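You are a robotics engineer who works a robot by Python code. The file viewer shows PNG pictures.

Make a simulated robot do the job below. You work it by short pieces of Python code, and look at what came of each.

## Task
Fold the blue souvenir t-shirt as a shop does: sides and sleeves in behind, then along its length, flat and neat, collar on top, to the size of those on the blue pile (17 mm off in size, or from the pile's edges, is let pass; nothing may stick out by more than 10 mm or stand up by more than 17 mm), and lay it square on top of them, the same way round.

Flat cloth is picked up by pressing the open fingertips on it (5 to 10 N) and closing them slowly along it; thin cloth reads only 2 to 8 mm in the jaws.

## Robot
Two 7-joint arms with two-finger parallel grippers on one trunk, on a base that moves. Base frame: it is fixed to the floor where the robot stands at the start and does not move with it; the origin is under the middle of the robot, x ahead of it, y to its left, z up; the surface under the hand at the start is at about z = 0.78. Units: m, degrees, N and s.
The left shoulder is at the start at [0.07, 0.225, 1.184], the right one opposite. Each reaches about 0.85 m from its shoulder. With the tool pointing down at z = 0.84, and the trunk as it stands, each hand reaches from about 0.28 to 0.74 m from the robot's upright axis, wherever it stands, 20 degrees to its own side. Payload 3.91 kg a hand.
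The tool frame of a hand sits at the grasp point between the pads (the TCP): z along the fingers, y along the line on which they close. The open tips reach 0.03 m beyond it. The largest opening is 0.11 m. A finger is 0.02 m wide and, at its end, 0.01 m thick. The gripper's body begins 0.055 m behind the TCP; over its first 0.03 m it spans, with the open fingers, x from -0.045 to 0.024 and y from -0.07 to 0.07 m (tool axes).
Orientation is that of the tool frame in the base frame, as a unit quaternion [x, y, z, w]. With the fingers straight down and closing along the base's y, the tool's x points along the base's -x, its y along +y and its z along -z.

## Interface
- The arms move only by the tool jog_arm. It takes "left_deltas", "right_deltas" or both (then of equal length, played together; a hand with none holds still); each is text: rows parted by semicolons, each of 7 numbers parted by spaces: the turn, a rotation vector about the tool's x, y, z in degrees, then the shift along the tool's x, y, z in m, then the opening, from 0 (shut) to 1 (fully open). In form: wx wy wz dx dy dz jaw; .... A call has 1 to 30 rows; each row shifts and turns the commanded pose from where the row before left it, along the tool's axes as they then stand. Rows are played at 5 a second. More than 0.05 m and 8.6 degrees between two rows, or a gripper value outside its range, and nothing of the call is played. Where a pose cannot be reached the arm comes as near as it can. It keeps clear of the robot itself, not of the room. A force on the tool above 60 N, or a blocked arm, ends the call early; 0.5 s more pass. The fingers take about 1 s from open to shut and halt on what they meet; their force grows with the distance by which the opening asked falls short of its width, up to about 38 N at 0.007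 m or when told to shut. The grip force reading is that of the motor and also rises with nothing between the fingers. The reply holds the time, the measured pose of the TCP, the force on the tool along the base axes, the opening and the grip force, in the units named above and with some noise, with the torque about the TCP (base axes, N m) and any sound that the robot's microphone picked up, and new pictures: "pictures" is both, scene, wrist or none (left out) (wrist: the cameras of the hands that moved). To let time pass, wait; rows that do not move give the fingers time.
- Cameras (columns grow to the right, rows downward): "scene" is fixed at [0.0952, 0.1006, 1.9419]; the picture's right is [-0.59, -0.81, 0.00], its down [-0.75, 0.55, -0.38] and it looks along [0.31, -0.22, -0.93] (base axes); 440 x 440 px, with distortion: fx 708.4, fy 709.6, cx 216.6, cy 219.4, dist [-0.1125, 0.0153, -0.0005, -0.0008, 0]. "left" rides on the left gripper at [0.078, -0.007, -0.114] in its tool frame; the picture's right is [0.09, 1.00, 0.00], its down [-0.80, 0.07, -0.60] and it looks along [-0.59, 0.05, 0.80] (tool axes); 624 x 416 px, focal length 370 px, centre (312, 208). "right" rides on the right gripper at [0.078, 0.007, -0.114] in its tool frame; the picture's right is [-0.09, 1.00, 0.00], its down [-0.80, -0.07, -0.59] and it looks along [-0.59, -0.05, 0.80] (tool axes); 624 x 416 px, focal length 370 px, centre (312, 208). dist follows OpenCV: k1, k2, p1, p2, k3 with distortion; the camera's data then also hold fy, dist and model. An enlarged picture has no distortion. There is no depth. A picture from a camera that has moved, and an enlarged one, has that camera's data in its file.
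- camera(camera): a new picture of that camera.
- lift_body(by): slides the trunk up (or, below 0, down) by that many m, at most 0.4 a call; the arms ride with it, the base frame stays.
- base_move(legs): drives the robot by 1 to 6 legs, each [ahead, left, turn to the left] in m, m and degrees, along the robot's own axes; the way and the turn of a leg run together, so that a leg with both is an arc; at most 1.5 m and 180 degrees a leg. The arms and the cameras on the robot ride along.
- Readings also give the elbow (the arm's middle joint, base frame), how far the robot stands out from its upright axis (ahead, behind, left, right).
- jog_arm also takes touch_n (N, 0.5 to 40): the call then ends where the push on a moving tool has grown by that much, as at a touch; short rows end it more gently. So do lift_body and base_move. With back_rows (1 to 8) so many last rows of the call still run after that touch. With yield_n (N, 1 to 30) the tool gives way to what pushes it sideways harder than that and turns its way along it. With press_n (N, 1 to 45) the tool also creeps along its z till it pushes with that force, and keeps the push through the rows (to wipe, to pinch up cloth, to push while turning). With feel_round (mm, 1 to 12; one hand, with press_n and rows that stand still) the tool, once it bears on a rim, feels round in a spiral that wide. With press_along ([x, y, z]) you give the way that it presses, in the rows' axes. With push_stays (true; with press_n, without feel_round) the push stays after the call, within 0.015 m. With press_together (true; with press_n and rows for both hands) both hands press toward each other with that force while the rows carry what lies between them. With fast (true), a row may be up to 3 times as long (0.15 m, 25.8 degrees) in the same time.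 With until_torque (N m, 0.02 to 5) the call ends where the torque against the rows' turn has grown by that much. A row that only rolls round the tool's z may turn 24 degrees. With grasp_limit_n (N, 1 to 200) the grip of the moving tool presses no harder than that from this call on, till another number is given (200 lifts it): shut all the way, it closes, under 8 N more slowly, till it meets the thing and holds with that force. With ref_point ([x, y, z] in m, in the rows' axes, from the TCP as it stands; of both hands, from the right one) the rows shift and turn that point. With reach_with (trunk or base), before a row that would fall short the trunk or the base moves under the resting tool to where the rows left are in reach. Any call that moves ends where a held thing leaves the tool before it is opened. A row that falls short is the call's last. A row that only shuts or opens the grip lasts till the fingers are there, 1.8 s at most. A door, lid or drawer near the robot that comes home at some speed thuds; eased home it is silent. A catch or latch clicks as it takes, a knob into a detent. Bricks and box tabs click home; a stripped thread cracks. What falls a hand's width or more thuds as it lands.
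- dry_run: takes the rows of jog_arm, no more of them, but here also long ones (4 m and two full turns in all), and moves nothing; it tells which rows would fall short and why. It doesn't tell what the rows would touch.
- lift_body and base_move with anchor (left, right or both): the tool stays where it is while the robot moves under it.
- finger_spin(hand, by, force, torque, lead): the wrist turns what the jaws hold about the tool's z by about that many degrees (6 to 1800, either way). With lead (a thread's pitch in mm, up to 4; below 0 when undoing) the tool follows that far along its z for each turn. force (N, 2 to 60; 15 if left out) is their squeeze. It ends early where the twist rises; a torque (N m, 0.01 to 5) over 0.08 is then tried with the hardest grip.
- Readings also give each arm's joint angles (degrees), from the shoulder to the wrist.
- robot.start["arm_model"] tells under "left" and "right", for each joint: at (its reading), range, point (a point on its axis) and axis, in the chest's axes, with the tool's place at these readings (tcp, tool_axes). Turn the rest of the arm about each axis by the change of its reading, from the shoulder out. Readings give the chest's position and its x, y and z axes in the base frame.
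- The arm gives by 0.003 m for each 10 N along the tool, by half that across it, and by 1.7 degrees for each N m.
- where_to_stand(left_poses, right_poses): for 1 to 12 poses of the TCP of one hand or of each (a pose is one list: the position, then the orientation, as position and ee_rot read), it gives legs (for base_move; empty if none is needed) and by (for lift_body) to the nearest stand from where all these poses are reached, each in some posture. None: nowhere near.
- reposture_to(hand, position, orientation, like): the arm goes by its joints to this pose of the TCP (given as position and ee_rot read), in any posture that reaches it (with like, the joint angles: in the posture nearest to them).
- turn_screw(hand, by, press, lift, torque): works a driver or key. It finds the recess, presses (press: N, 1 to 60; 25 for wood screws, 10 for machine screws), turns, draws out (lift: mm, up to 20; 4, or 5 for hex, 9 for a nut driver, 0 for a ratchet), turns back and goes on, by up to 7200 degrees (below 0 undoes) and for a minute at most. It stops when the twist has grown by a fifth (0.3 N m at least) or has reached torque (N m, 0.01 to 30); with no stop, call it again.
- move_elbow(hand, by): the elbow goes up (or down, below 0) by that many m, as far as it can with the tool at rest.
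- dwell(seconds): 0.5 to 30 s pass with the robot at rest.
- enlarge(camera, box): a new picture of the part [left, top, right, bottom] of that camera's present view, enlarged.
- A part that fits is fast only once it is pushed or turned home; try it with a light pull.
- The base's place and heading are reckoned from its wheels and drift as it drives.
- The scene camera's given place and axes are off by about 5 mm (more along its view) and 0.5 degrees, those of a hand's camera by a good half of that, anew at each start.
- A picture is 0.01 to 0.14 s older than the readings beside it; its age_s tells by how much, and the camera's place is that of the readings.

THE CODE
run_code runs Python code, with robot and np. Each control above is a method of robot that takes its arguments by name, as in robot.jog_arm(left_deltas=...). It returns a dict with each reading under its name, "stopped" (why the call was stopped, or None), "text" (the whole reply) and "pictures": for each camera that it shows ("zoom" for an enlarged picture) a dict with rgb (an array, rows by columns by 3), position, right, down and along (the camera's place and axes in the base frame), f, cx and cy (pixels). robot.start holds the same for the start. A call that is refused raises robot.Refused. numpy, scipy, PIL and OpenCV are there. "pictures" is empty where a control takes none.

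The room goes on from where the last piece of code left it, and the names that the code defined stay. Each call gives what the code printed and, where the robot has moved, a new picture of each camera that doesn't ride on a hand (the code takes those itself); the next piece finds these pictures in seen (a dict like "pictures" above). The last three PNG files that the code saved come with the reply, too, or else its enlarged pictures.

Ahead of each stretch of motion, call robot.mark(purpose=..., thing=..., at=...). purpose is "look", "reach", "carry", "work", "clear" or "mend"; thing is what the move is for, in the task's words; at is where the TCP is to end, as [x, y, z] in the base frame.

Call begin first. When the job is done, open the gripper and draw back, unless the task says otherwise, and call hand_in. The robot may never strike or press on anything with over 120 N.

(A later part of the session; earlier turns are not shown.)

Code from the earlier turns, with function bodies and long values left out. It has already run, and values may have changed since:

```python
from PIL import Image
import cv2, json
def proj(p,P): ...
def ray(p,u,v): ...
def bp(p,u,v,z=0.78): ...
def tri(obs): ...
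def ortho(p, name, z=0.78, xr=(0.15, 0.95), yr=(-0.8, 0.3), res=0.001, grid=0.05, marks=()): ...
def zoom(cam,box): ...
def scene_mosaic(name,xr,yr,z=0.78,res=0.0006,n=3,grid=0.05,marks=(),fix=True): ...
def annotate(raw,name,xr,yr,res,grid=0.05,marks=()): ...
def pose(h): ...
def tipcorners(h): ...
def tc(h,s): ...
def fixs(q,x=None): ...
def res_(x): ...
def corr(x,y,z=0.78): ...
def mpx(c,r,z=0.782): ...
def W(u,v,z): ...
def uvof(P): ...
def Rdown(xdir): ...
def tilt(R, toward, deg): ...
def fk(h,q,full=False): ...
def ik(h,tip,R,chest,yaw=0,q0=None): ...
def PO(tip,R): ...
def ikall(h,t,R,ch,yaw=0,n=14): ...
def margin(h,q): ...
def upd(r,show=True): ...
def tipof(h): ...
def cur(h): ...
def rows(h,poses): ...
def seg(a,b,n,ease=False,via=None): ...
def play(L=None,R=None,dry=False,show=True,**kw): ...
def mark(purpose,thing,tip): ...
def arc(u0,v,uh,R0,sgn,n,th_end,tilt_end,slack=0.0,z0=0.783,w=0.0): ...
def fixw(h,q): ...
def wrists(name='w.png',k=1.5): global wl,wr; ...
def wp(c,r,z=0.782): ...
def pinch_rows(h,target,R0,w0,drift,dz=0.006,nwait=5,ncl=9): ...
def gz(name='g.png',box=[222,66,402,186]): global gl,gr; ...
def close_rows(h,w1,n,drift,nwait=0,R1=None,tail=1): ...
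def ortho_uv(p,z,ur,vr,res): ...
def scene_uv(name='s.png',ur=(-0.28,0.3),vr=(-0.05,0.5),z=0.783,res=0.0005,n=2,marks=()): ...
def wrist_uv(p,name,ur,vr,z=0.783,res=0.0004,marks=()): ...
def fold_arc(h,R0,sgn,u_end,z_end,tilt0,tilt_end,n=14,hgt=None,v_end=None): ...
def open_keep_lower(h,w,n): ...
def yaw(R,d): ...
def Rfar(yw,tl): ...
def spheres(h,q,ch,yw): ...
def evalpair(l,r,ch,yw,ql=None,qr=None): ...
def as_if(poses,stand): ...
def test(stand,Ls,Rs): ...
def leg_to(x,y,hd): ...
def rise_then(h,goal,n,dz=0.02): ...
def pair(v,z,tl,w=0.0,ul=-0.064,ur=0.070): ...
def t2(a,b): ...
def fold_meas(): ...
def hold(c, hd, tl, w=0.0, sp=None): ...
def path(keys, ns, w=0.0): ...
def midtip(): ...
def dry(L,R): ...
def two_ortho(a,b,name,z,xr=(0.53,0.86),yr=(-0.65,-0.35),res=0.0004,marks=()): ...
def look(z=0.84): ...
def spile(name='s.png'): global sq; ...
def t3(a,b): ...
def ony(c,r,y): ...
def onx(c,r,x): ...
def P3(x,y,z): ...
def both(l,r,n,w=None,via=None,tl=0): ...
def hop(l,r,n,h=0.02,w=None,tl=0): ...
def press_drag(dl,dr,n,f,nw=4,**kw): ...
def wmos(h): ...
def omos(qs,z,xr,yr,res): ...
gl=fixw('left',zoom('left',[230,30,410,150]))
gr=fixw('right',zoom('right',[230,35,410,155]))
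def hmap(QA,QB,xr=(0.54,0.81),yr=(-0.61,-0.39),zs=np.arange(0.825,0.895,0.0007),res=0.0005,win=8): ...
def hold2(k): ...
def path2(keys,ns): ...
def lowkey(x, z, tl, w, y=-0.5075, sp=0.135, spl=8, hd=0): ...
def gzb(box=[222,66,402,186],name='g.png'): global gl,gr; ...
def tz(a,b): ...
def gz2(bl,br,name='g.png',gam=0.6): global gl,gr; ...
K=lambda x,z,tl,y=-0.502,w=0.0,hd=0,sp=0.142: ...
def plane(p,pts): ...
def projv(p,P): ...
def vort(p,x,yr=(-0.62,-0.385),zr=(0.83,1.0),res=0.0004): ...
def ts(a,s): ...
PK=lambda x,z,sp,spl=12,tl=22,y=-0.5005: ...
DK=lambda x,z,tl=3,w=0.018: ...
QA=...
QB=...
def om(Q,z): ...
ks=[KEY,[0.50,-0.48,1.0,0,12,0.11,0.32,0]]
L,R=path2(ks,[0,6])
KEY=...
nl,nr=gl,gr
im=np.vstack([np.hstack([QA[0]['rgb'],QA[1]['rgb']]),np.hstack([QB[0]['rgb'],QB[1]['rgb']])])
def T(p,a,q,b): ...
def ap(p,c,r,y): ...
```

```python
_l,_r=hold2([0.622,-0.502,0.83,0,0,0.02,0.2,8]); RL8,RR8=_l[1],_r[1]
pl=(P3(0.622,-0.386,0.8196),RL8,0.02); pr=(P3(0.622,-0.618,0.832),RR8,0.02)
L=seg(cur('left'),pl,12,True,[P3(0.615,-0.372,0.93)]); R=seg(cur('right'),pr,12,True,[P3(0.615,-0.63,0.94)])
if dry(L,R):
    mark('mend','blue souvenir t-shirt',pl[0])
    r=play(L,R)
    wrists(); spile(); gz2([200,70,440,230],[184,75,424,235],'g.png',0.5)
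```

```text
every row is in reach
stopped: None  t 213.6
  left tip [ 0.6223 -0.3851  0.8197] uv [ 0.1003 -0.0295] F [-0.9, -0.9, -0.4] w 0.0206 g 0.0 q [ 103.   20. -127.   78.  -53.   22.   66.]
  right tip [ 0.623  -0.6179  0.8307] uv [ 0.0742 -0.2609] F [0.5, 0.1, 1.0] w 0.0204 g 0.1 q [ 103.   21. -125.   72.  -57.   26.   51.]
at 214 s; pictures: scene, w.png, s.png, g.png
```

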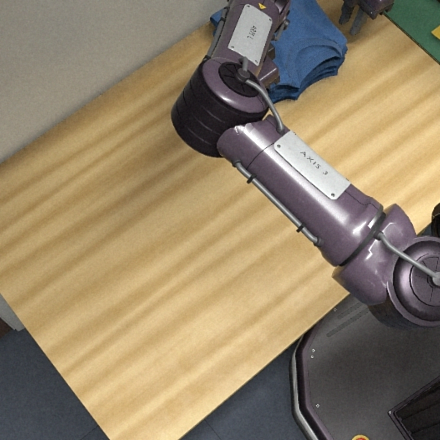

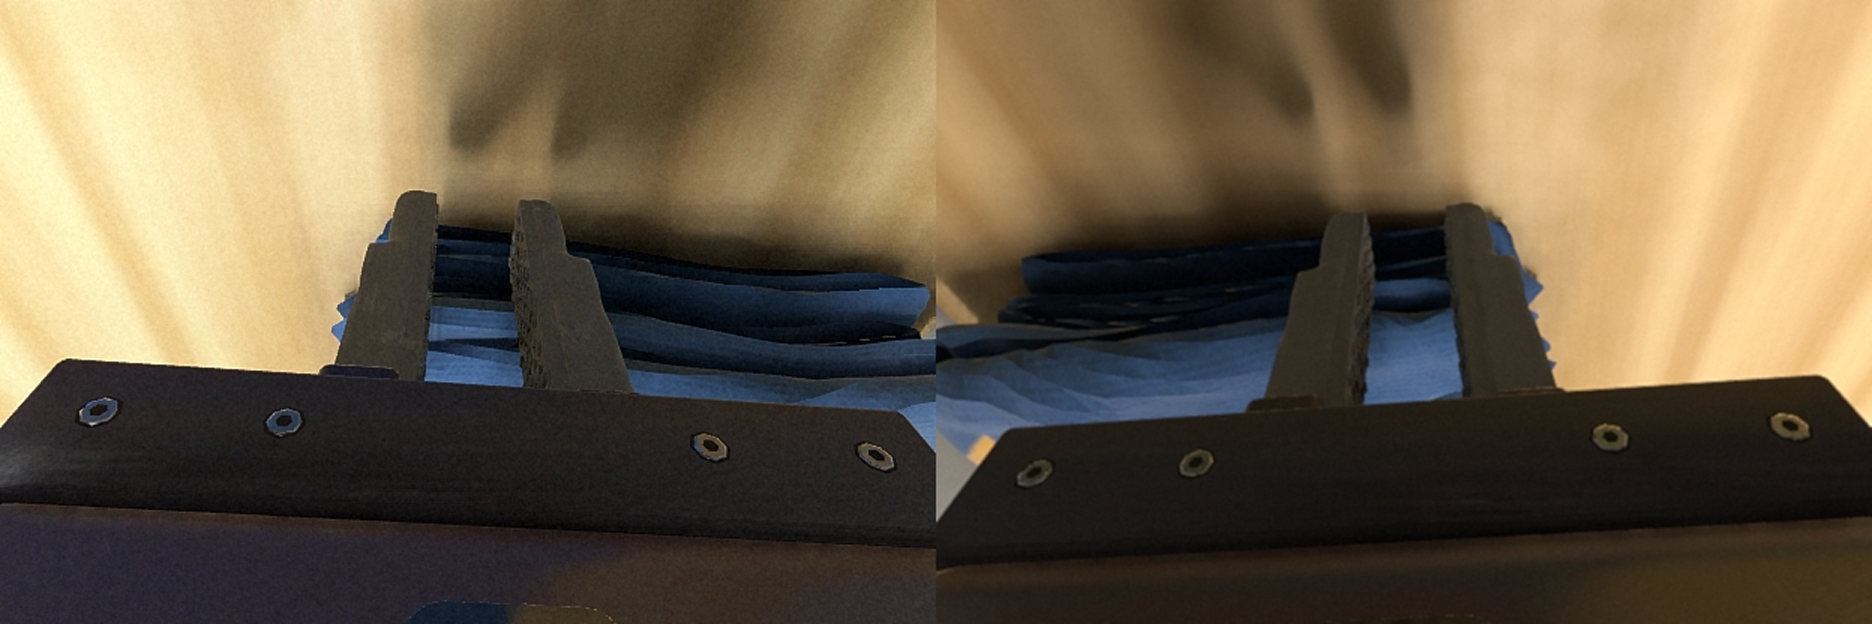

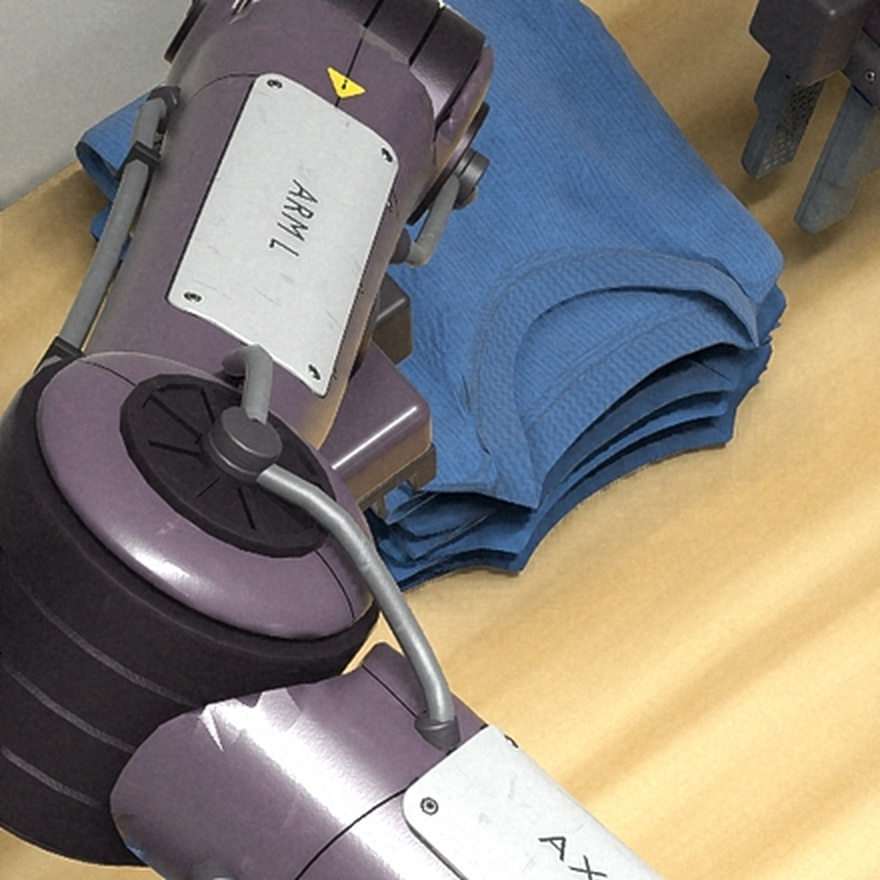

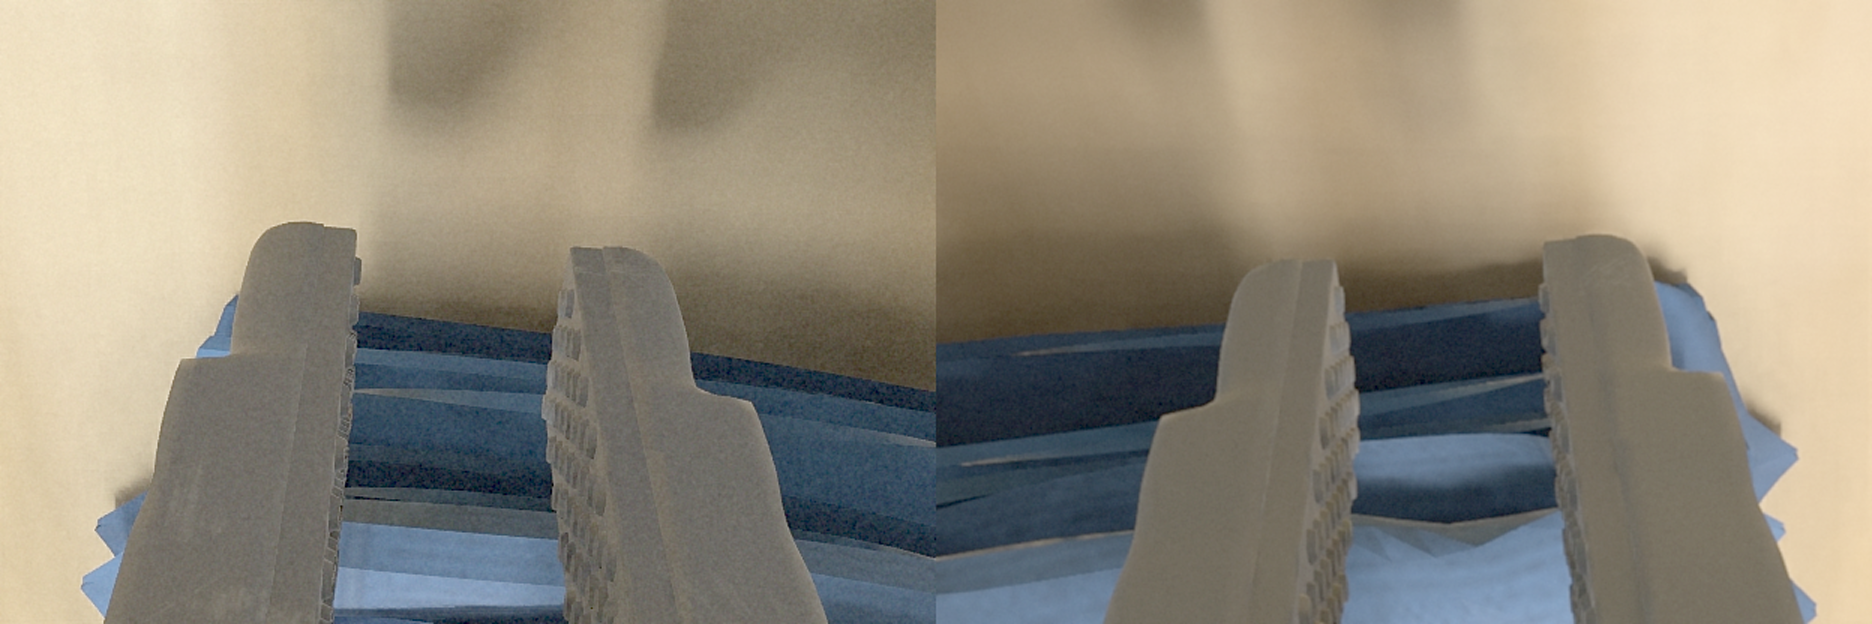

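```python
def yz(p,a,q,b):
    d1=ray(p,(a[0]%936)/1.5,(a[1]%624)/1.5); d2=ray(q,(b[0]%936)/1.5,(b[1]%624)/1.5)
    t=np.linalg.solve(np.array([d1[1:],-d2[1:]]).T,(np.array(q['position'])-np.array(p['position']))[1:])
    return np.round(p['position']+d1*t[0],4),round(float((q['position']+d2*t[1])[0]),4)
print('L bottom',yz(gl,(450,502),QA[0],(450,114)),'L top',yz(gl,(450,616),QA[0],(450,198)))
print('R bottom',yz(gr,(1450,436),QB[1],(1440,725)),'R top',yz(gr,(1450,524),QB[1],(1440,774)))
print('hem L scene',tri([(QA[0],290/1.5,111/1.5),(sq,388/2,525/2)]))
```

```text
L bottom (array([ 0.6243, -0.4053,  0.8292]), 0.62) L top (array([ 0.6252, -0.4141,  0.8393]), 0.6178)
R bottom (array([ 0.625 , -0.5979,  0.827 ]), 0.6254) R top (array([ 0.6255, -0.5945,  0.839 ]), 0.623)
hem L scene (array([ 0.59789295, -0.40563956,  0.82727457]), [array([-0.4,  0.8]), array([-0.4, -0.1])])
at 214 s; pictures: none, as the robot has not moved
```

```python
gl0,gr0,sqC=gl,gr,sq
pl2=(P3(0.622,-0.406,0.8206),RL8,0.02); pr2=(P3(0.622,-0.601,0.833),RR8,0.02)
L=seg(cur('left'),pl2,7,True); R=seg(cur('right'),pr2,5,True)+[pr2]*2
if dry(L,R):
    mark('mend','blue souvenir t-shirt',pl2[0])
    r=play(L,R)
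    wrists(); spile(); gz2([200,70,440,230],[184,75,424,235],'g.png',0.5)
```

```text
every row is in reach
stopped: None  t 215.3
  left tip [ 0.6222 -0.4067  0.8205] uv [ 0.0977 -0.0509] F [0.3, 1.5, 1.0] w 0.0206 g 0.1 q [ 102.   16. -126.   76.  -54.   22.   68.]
  right tip [ 0.6221 -0.6015  0.8333] uv [ 0.0752 -0.2444] F [1.0, -2.2, -0.4] w 0.0204 g 0.1 q [ 103.   18. -126.   72.  -56.   26.   53.]
at 216 s; pictures: scene, w.png, s.png, g.png
```

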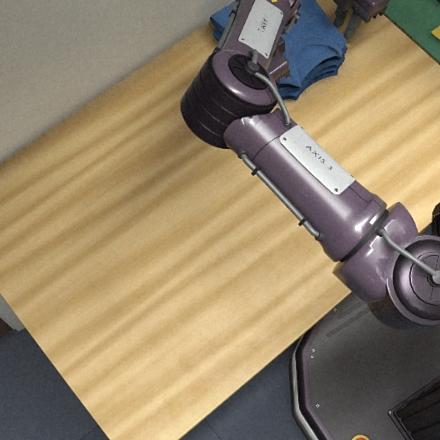

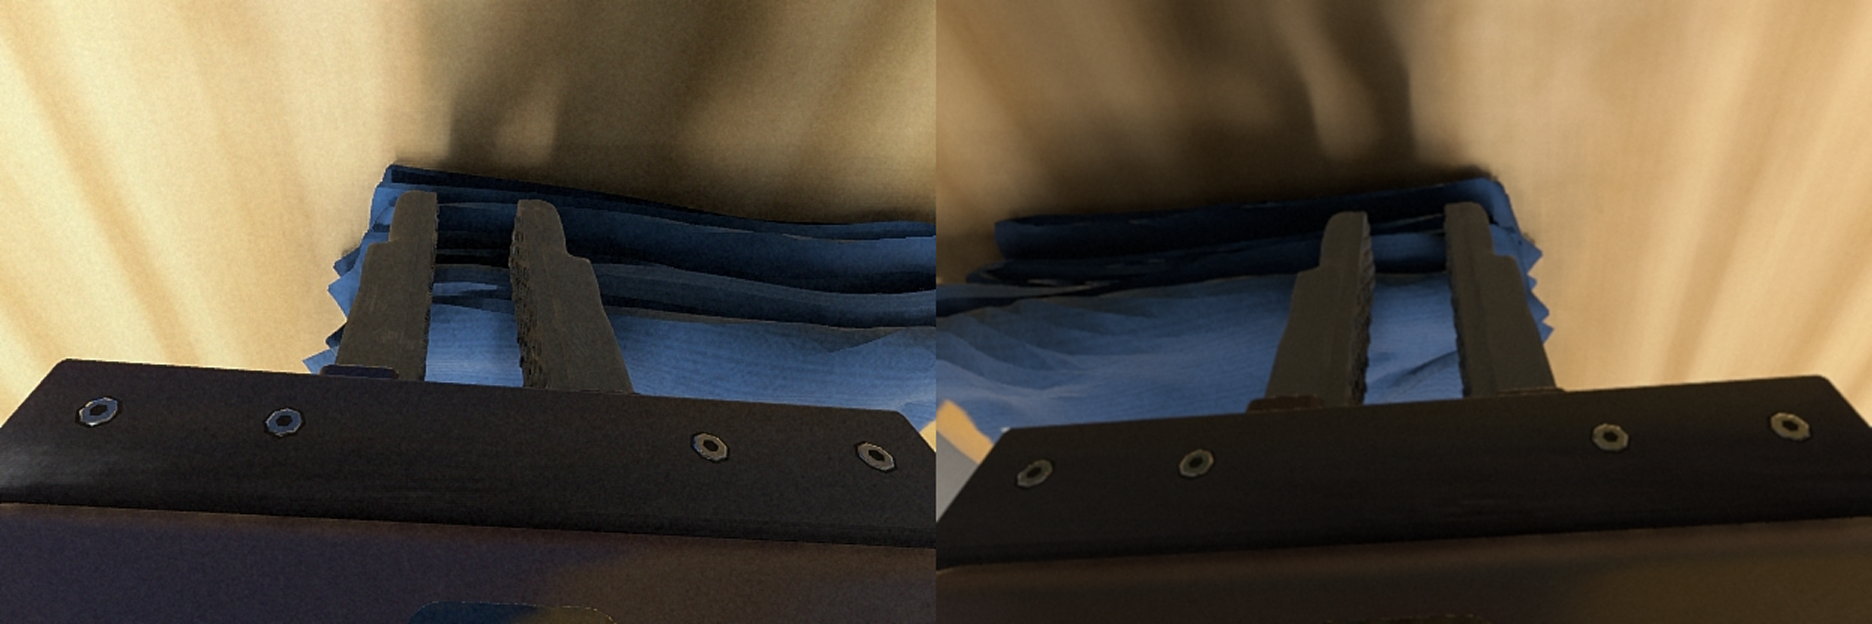

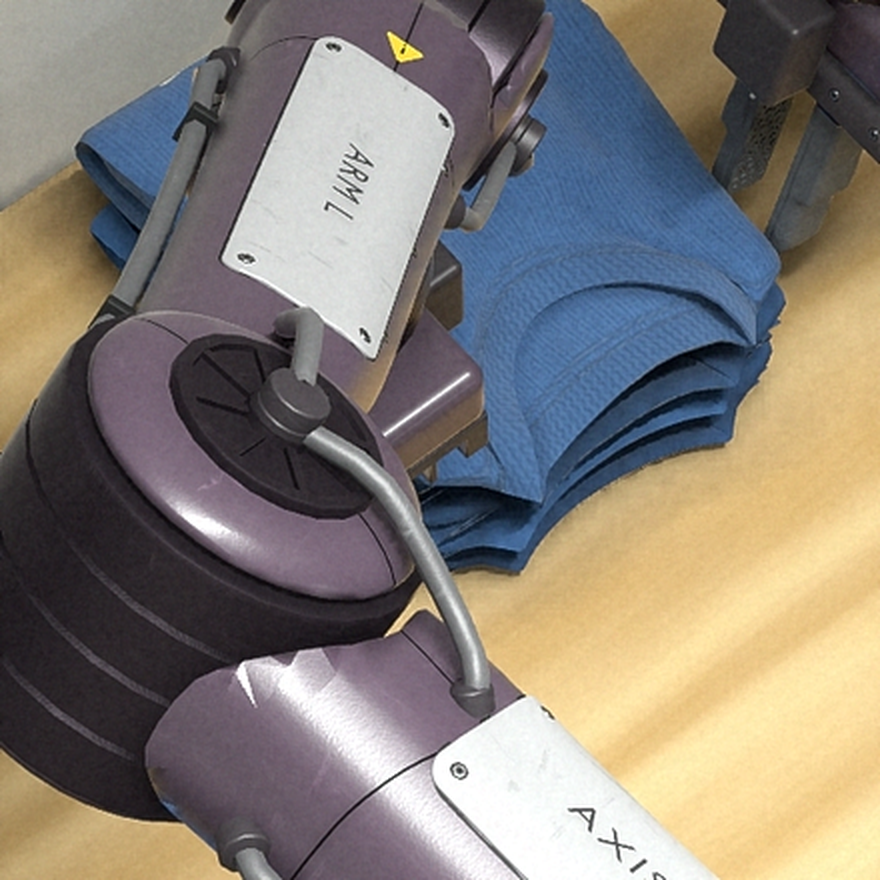

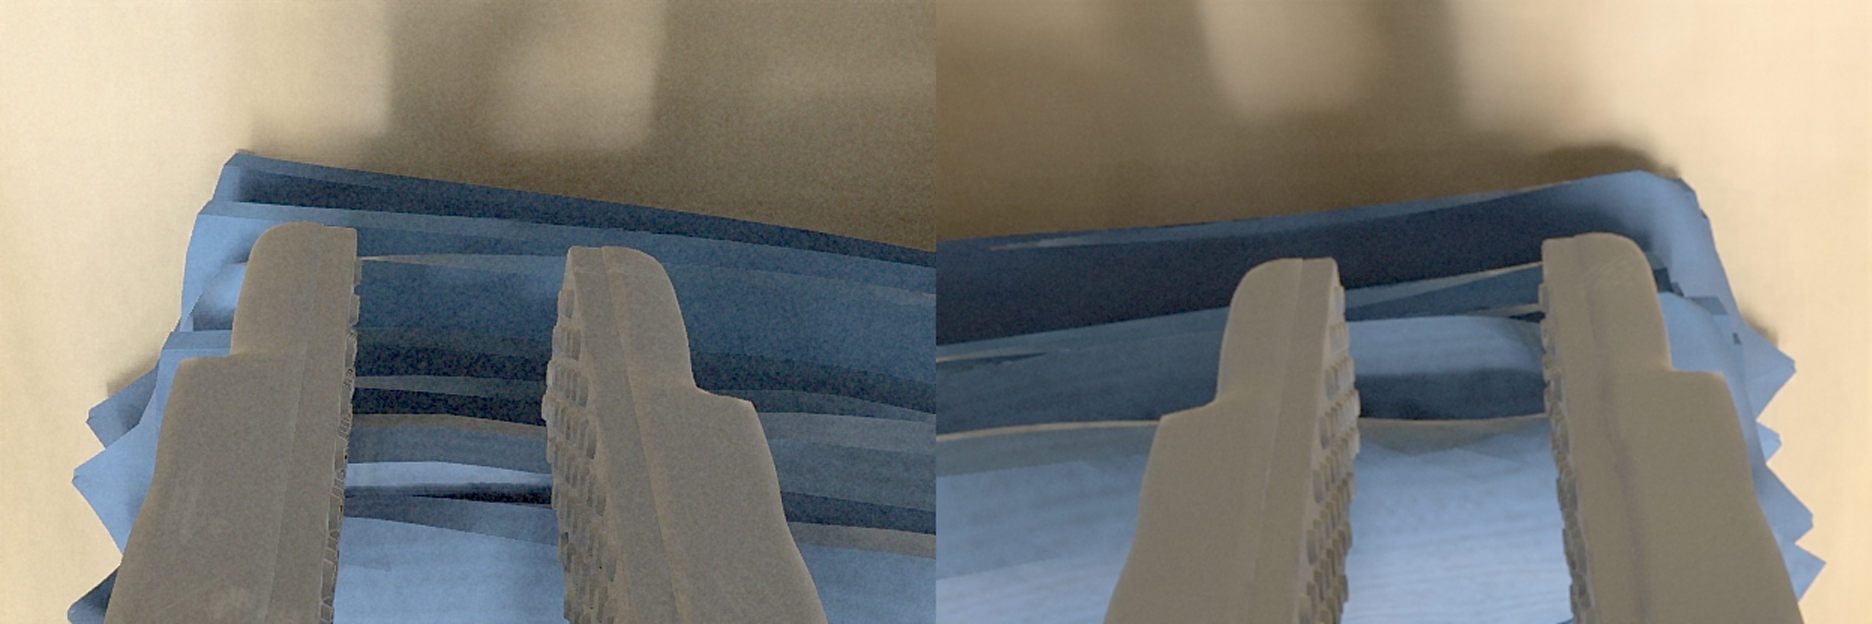

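```python
pl3=(P3(0.622,-0.390,0.822),RL8,0.026); pr3=(P3(0.622,-0.615,0.834),RR8,0.026)
l4,r4=hold2([0.59,-0.502,0.99,0,20,0.11,0.20,0])
mark('clear','blue souvenir t-shirt',l4[0])
r=play(seg(cur('left'),pl3,3),seg(cur('right'),pr3,3))
gz2([200,90,440,250],[184,90,424,250],'g1.png',0.5); gl1,gr1=gl,gr
L=seg(cur('left'),l4,8,True,[P3(0.622,-0.38,0.90)]); R=seg(cur('right'),r4,8,True,[P3(0.622,-0.624,0.91)])
if dry(L,R):
    r=play(L,R)
    look(0.845); gz2([170,25,410,185],[214,30,454,190],'g.png',0.5)
```

```text
stopped: None  t 217.7
  left tip [ 0.6217 -0.3898  0.8226] uv [ 0.0991 -0.0341] F [0.4, -1.2, 2.8] w 0.0255 g 0.0 q [ 103.   19. -126.   78.  -54.   21.   66.]
  right tip [ 0.6216 -0.615   0.8338] uv [ 0.0732 -0.2578] F [0.9, 1.7, -0.3] w 0.0264 g 0.2 q [ 104.   21. -126.   74.  -56.   25.   52.]
every row is in reach
stopped: None  t 220.5
  left tip [ 0.5896 -0.4017  0.9898] uv [ 0.0659 -0.0422] F [-2.4, 0.6, -0.2] w 0.1096 g 0.0 q [ 126.   23. -117.  104.  -68.    8.   84.]
  right tip [ 0.5895 -0.602   0.9907] uv [ 0.0428 -0.2412] F [0.7, -0.4, 0.9] w 0.11 g 0.0 q [ 125.   30. -118.  104.  -65.    8.   69.]
at 221 s; pictures: scene, w.png, a.png, g.png
```

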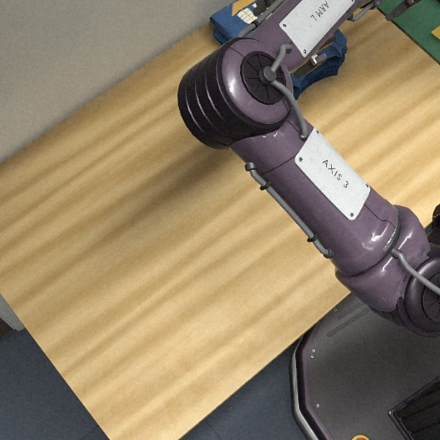

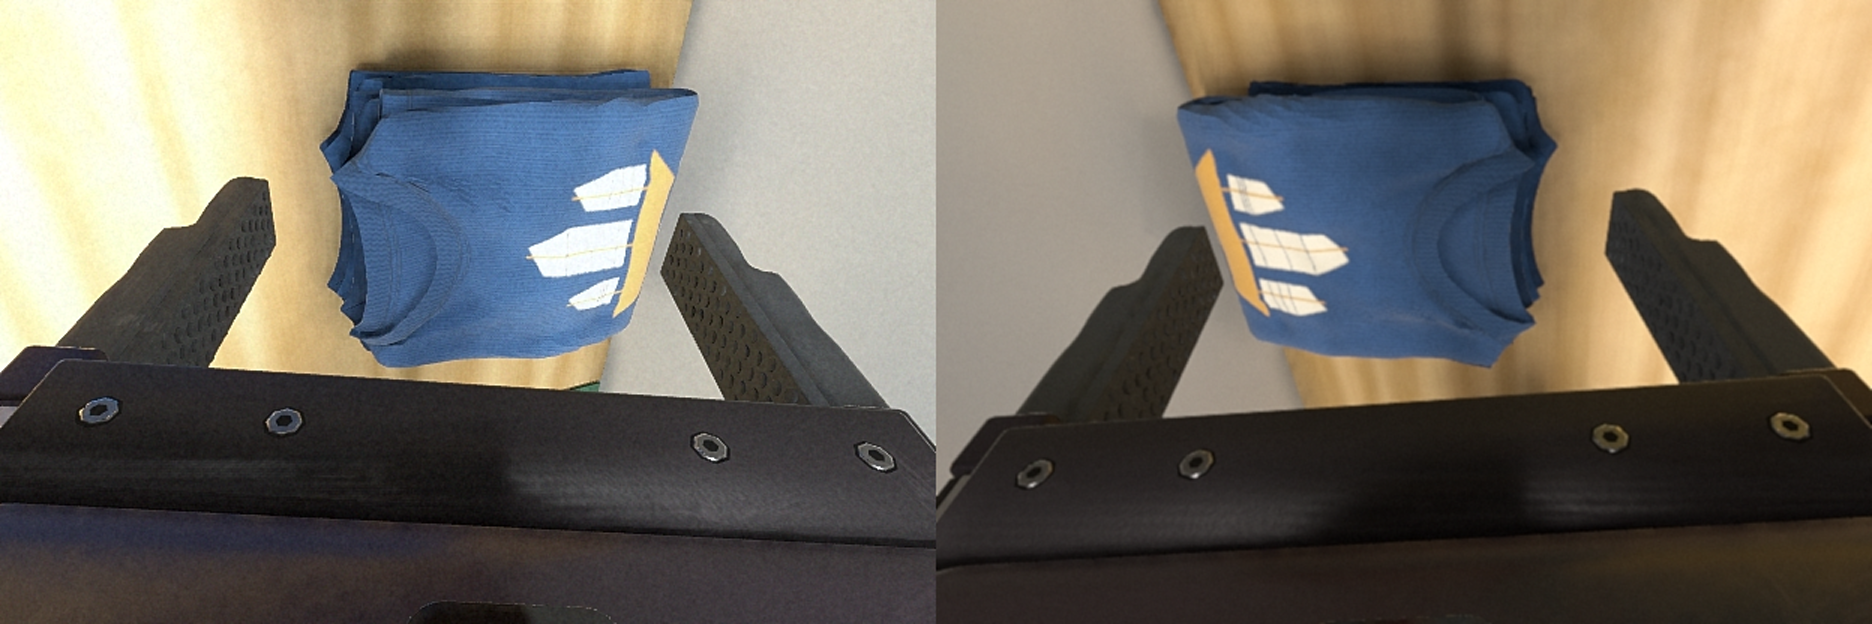

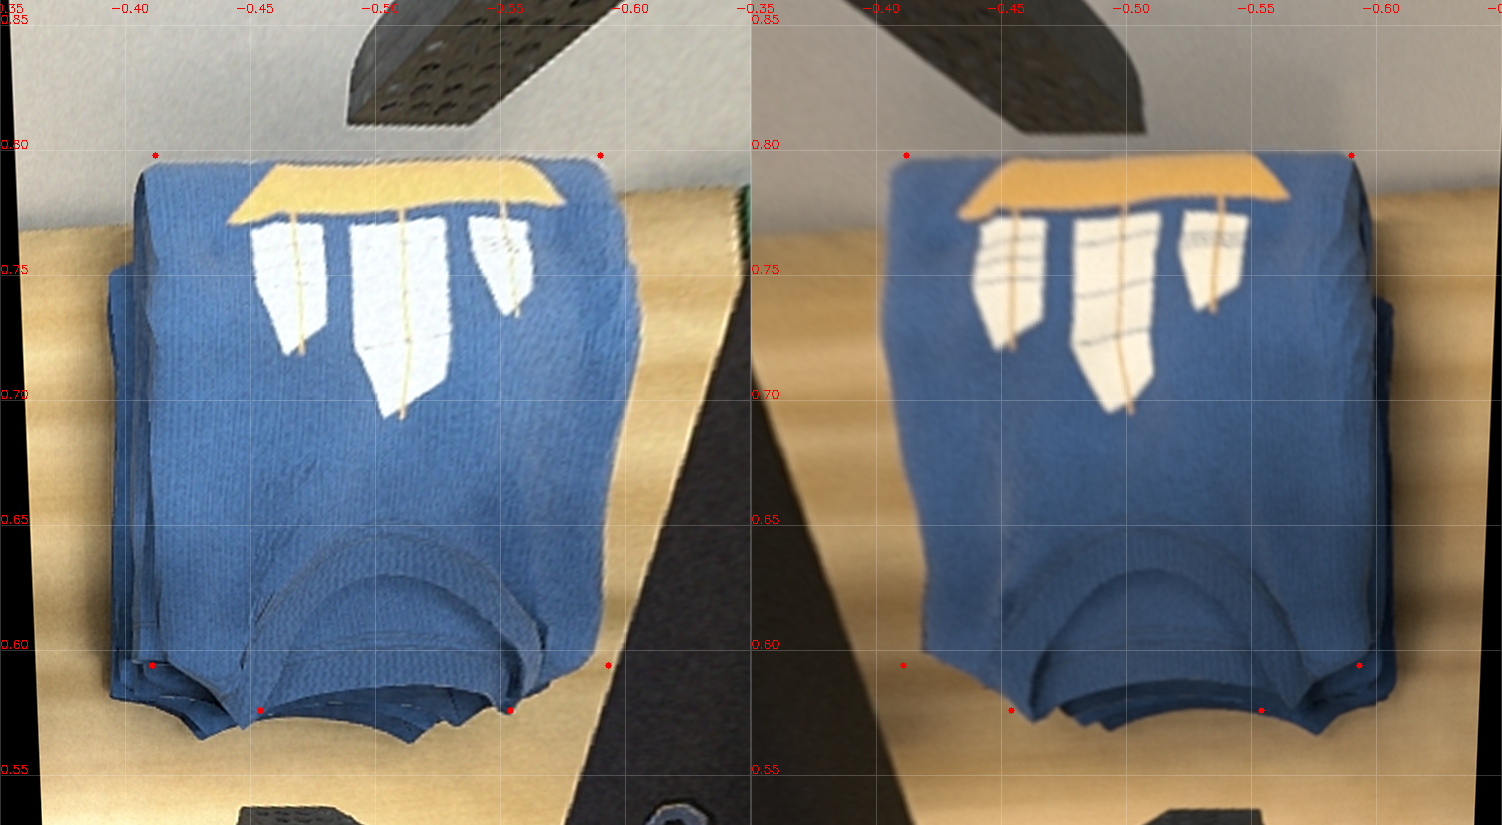

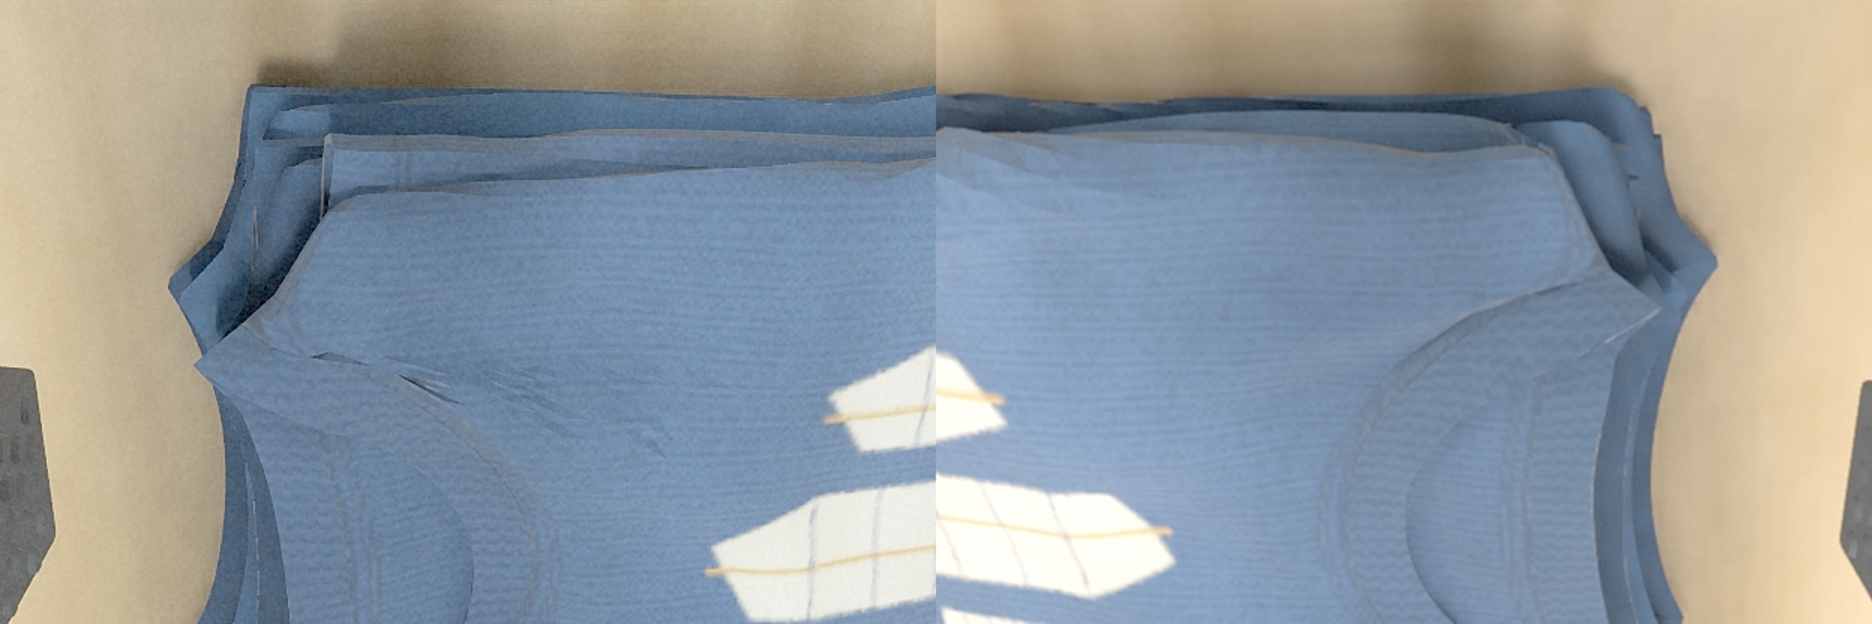

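```python
g=lambda p,c,r,z:np.round(bp(p,(c%936)/1.5,r/1.5,z),4)
print('now  hem L',g(gl,326,136,0.8275),'shoulder',g(gl,358,195,0.839),'| at 0.625',g(gl,450,133,0.829),g(gl,450,183,0.839),'| at 0.65',g(gl,580,129,0.831),g(gl,580,169,0.843))
print('was  hem L',g(QA[0],290,111,0.8275),'shoulder',g(QA[0],345,207,0.839))
print('right',g(gr,1400,113,0.827),g(gr,1400,149,0.839))
print('collar',t3((331,177),(1535,321))[0],t3((350,334),(1533,163))[0],'fold',t3((698,95),(1253,340))[0],t3((628,324),(1178,108))[0])
print('masts',t3((572,202),(1326,303))[0],t3((526,257),(1349,249))[0],t3((566,305),(1283,199))[0])
```

```text
now  hem L [ 0.5995 -0.4081  0.8275] shoulder [ 0.6033 -0.4163  0.839 ] | at 0.625 [ 0.625  -0.4073  0.829 ] [ 0.6223 -0.4143  0.839 ] | at 0.65 [ 0.6529 -0.4061  0.831 ] [ 0.6488 -0.4107  0.843 ]
was  hem L [ 0.598  -0.4054  0.8275] shoulder [ 0.6032 -0.4153  0.839 ]
right [ 0.6339 -0.598   0.827 ] [ 0.6303 -0.5944  0.839 ]
collar [ 0.5718 -0.4531  0.831 ] [ 0.5777 -0.5621  0.8347] fold [ 0.7918 -0.4072  0.8476] [ 0.7992 -0.5892  0.8415]
masts [ 0.7096 -0.4655  0.8595] [ 0.6889 -0.5062  0.852 ] [ 0.7218 -0.5431  0.862 ]
at 221 s; pictures: none, as the robot has not moved
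```

Request:
hand_in()

```text
Handed in.
```

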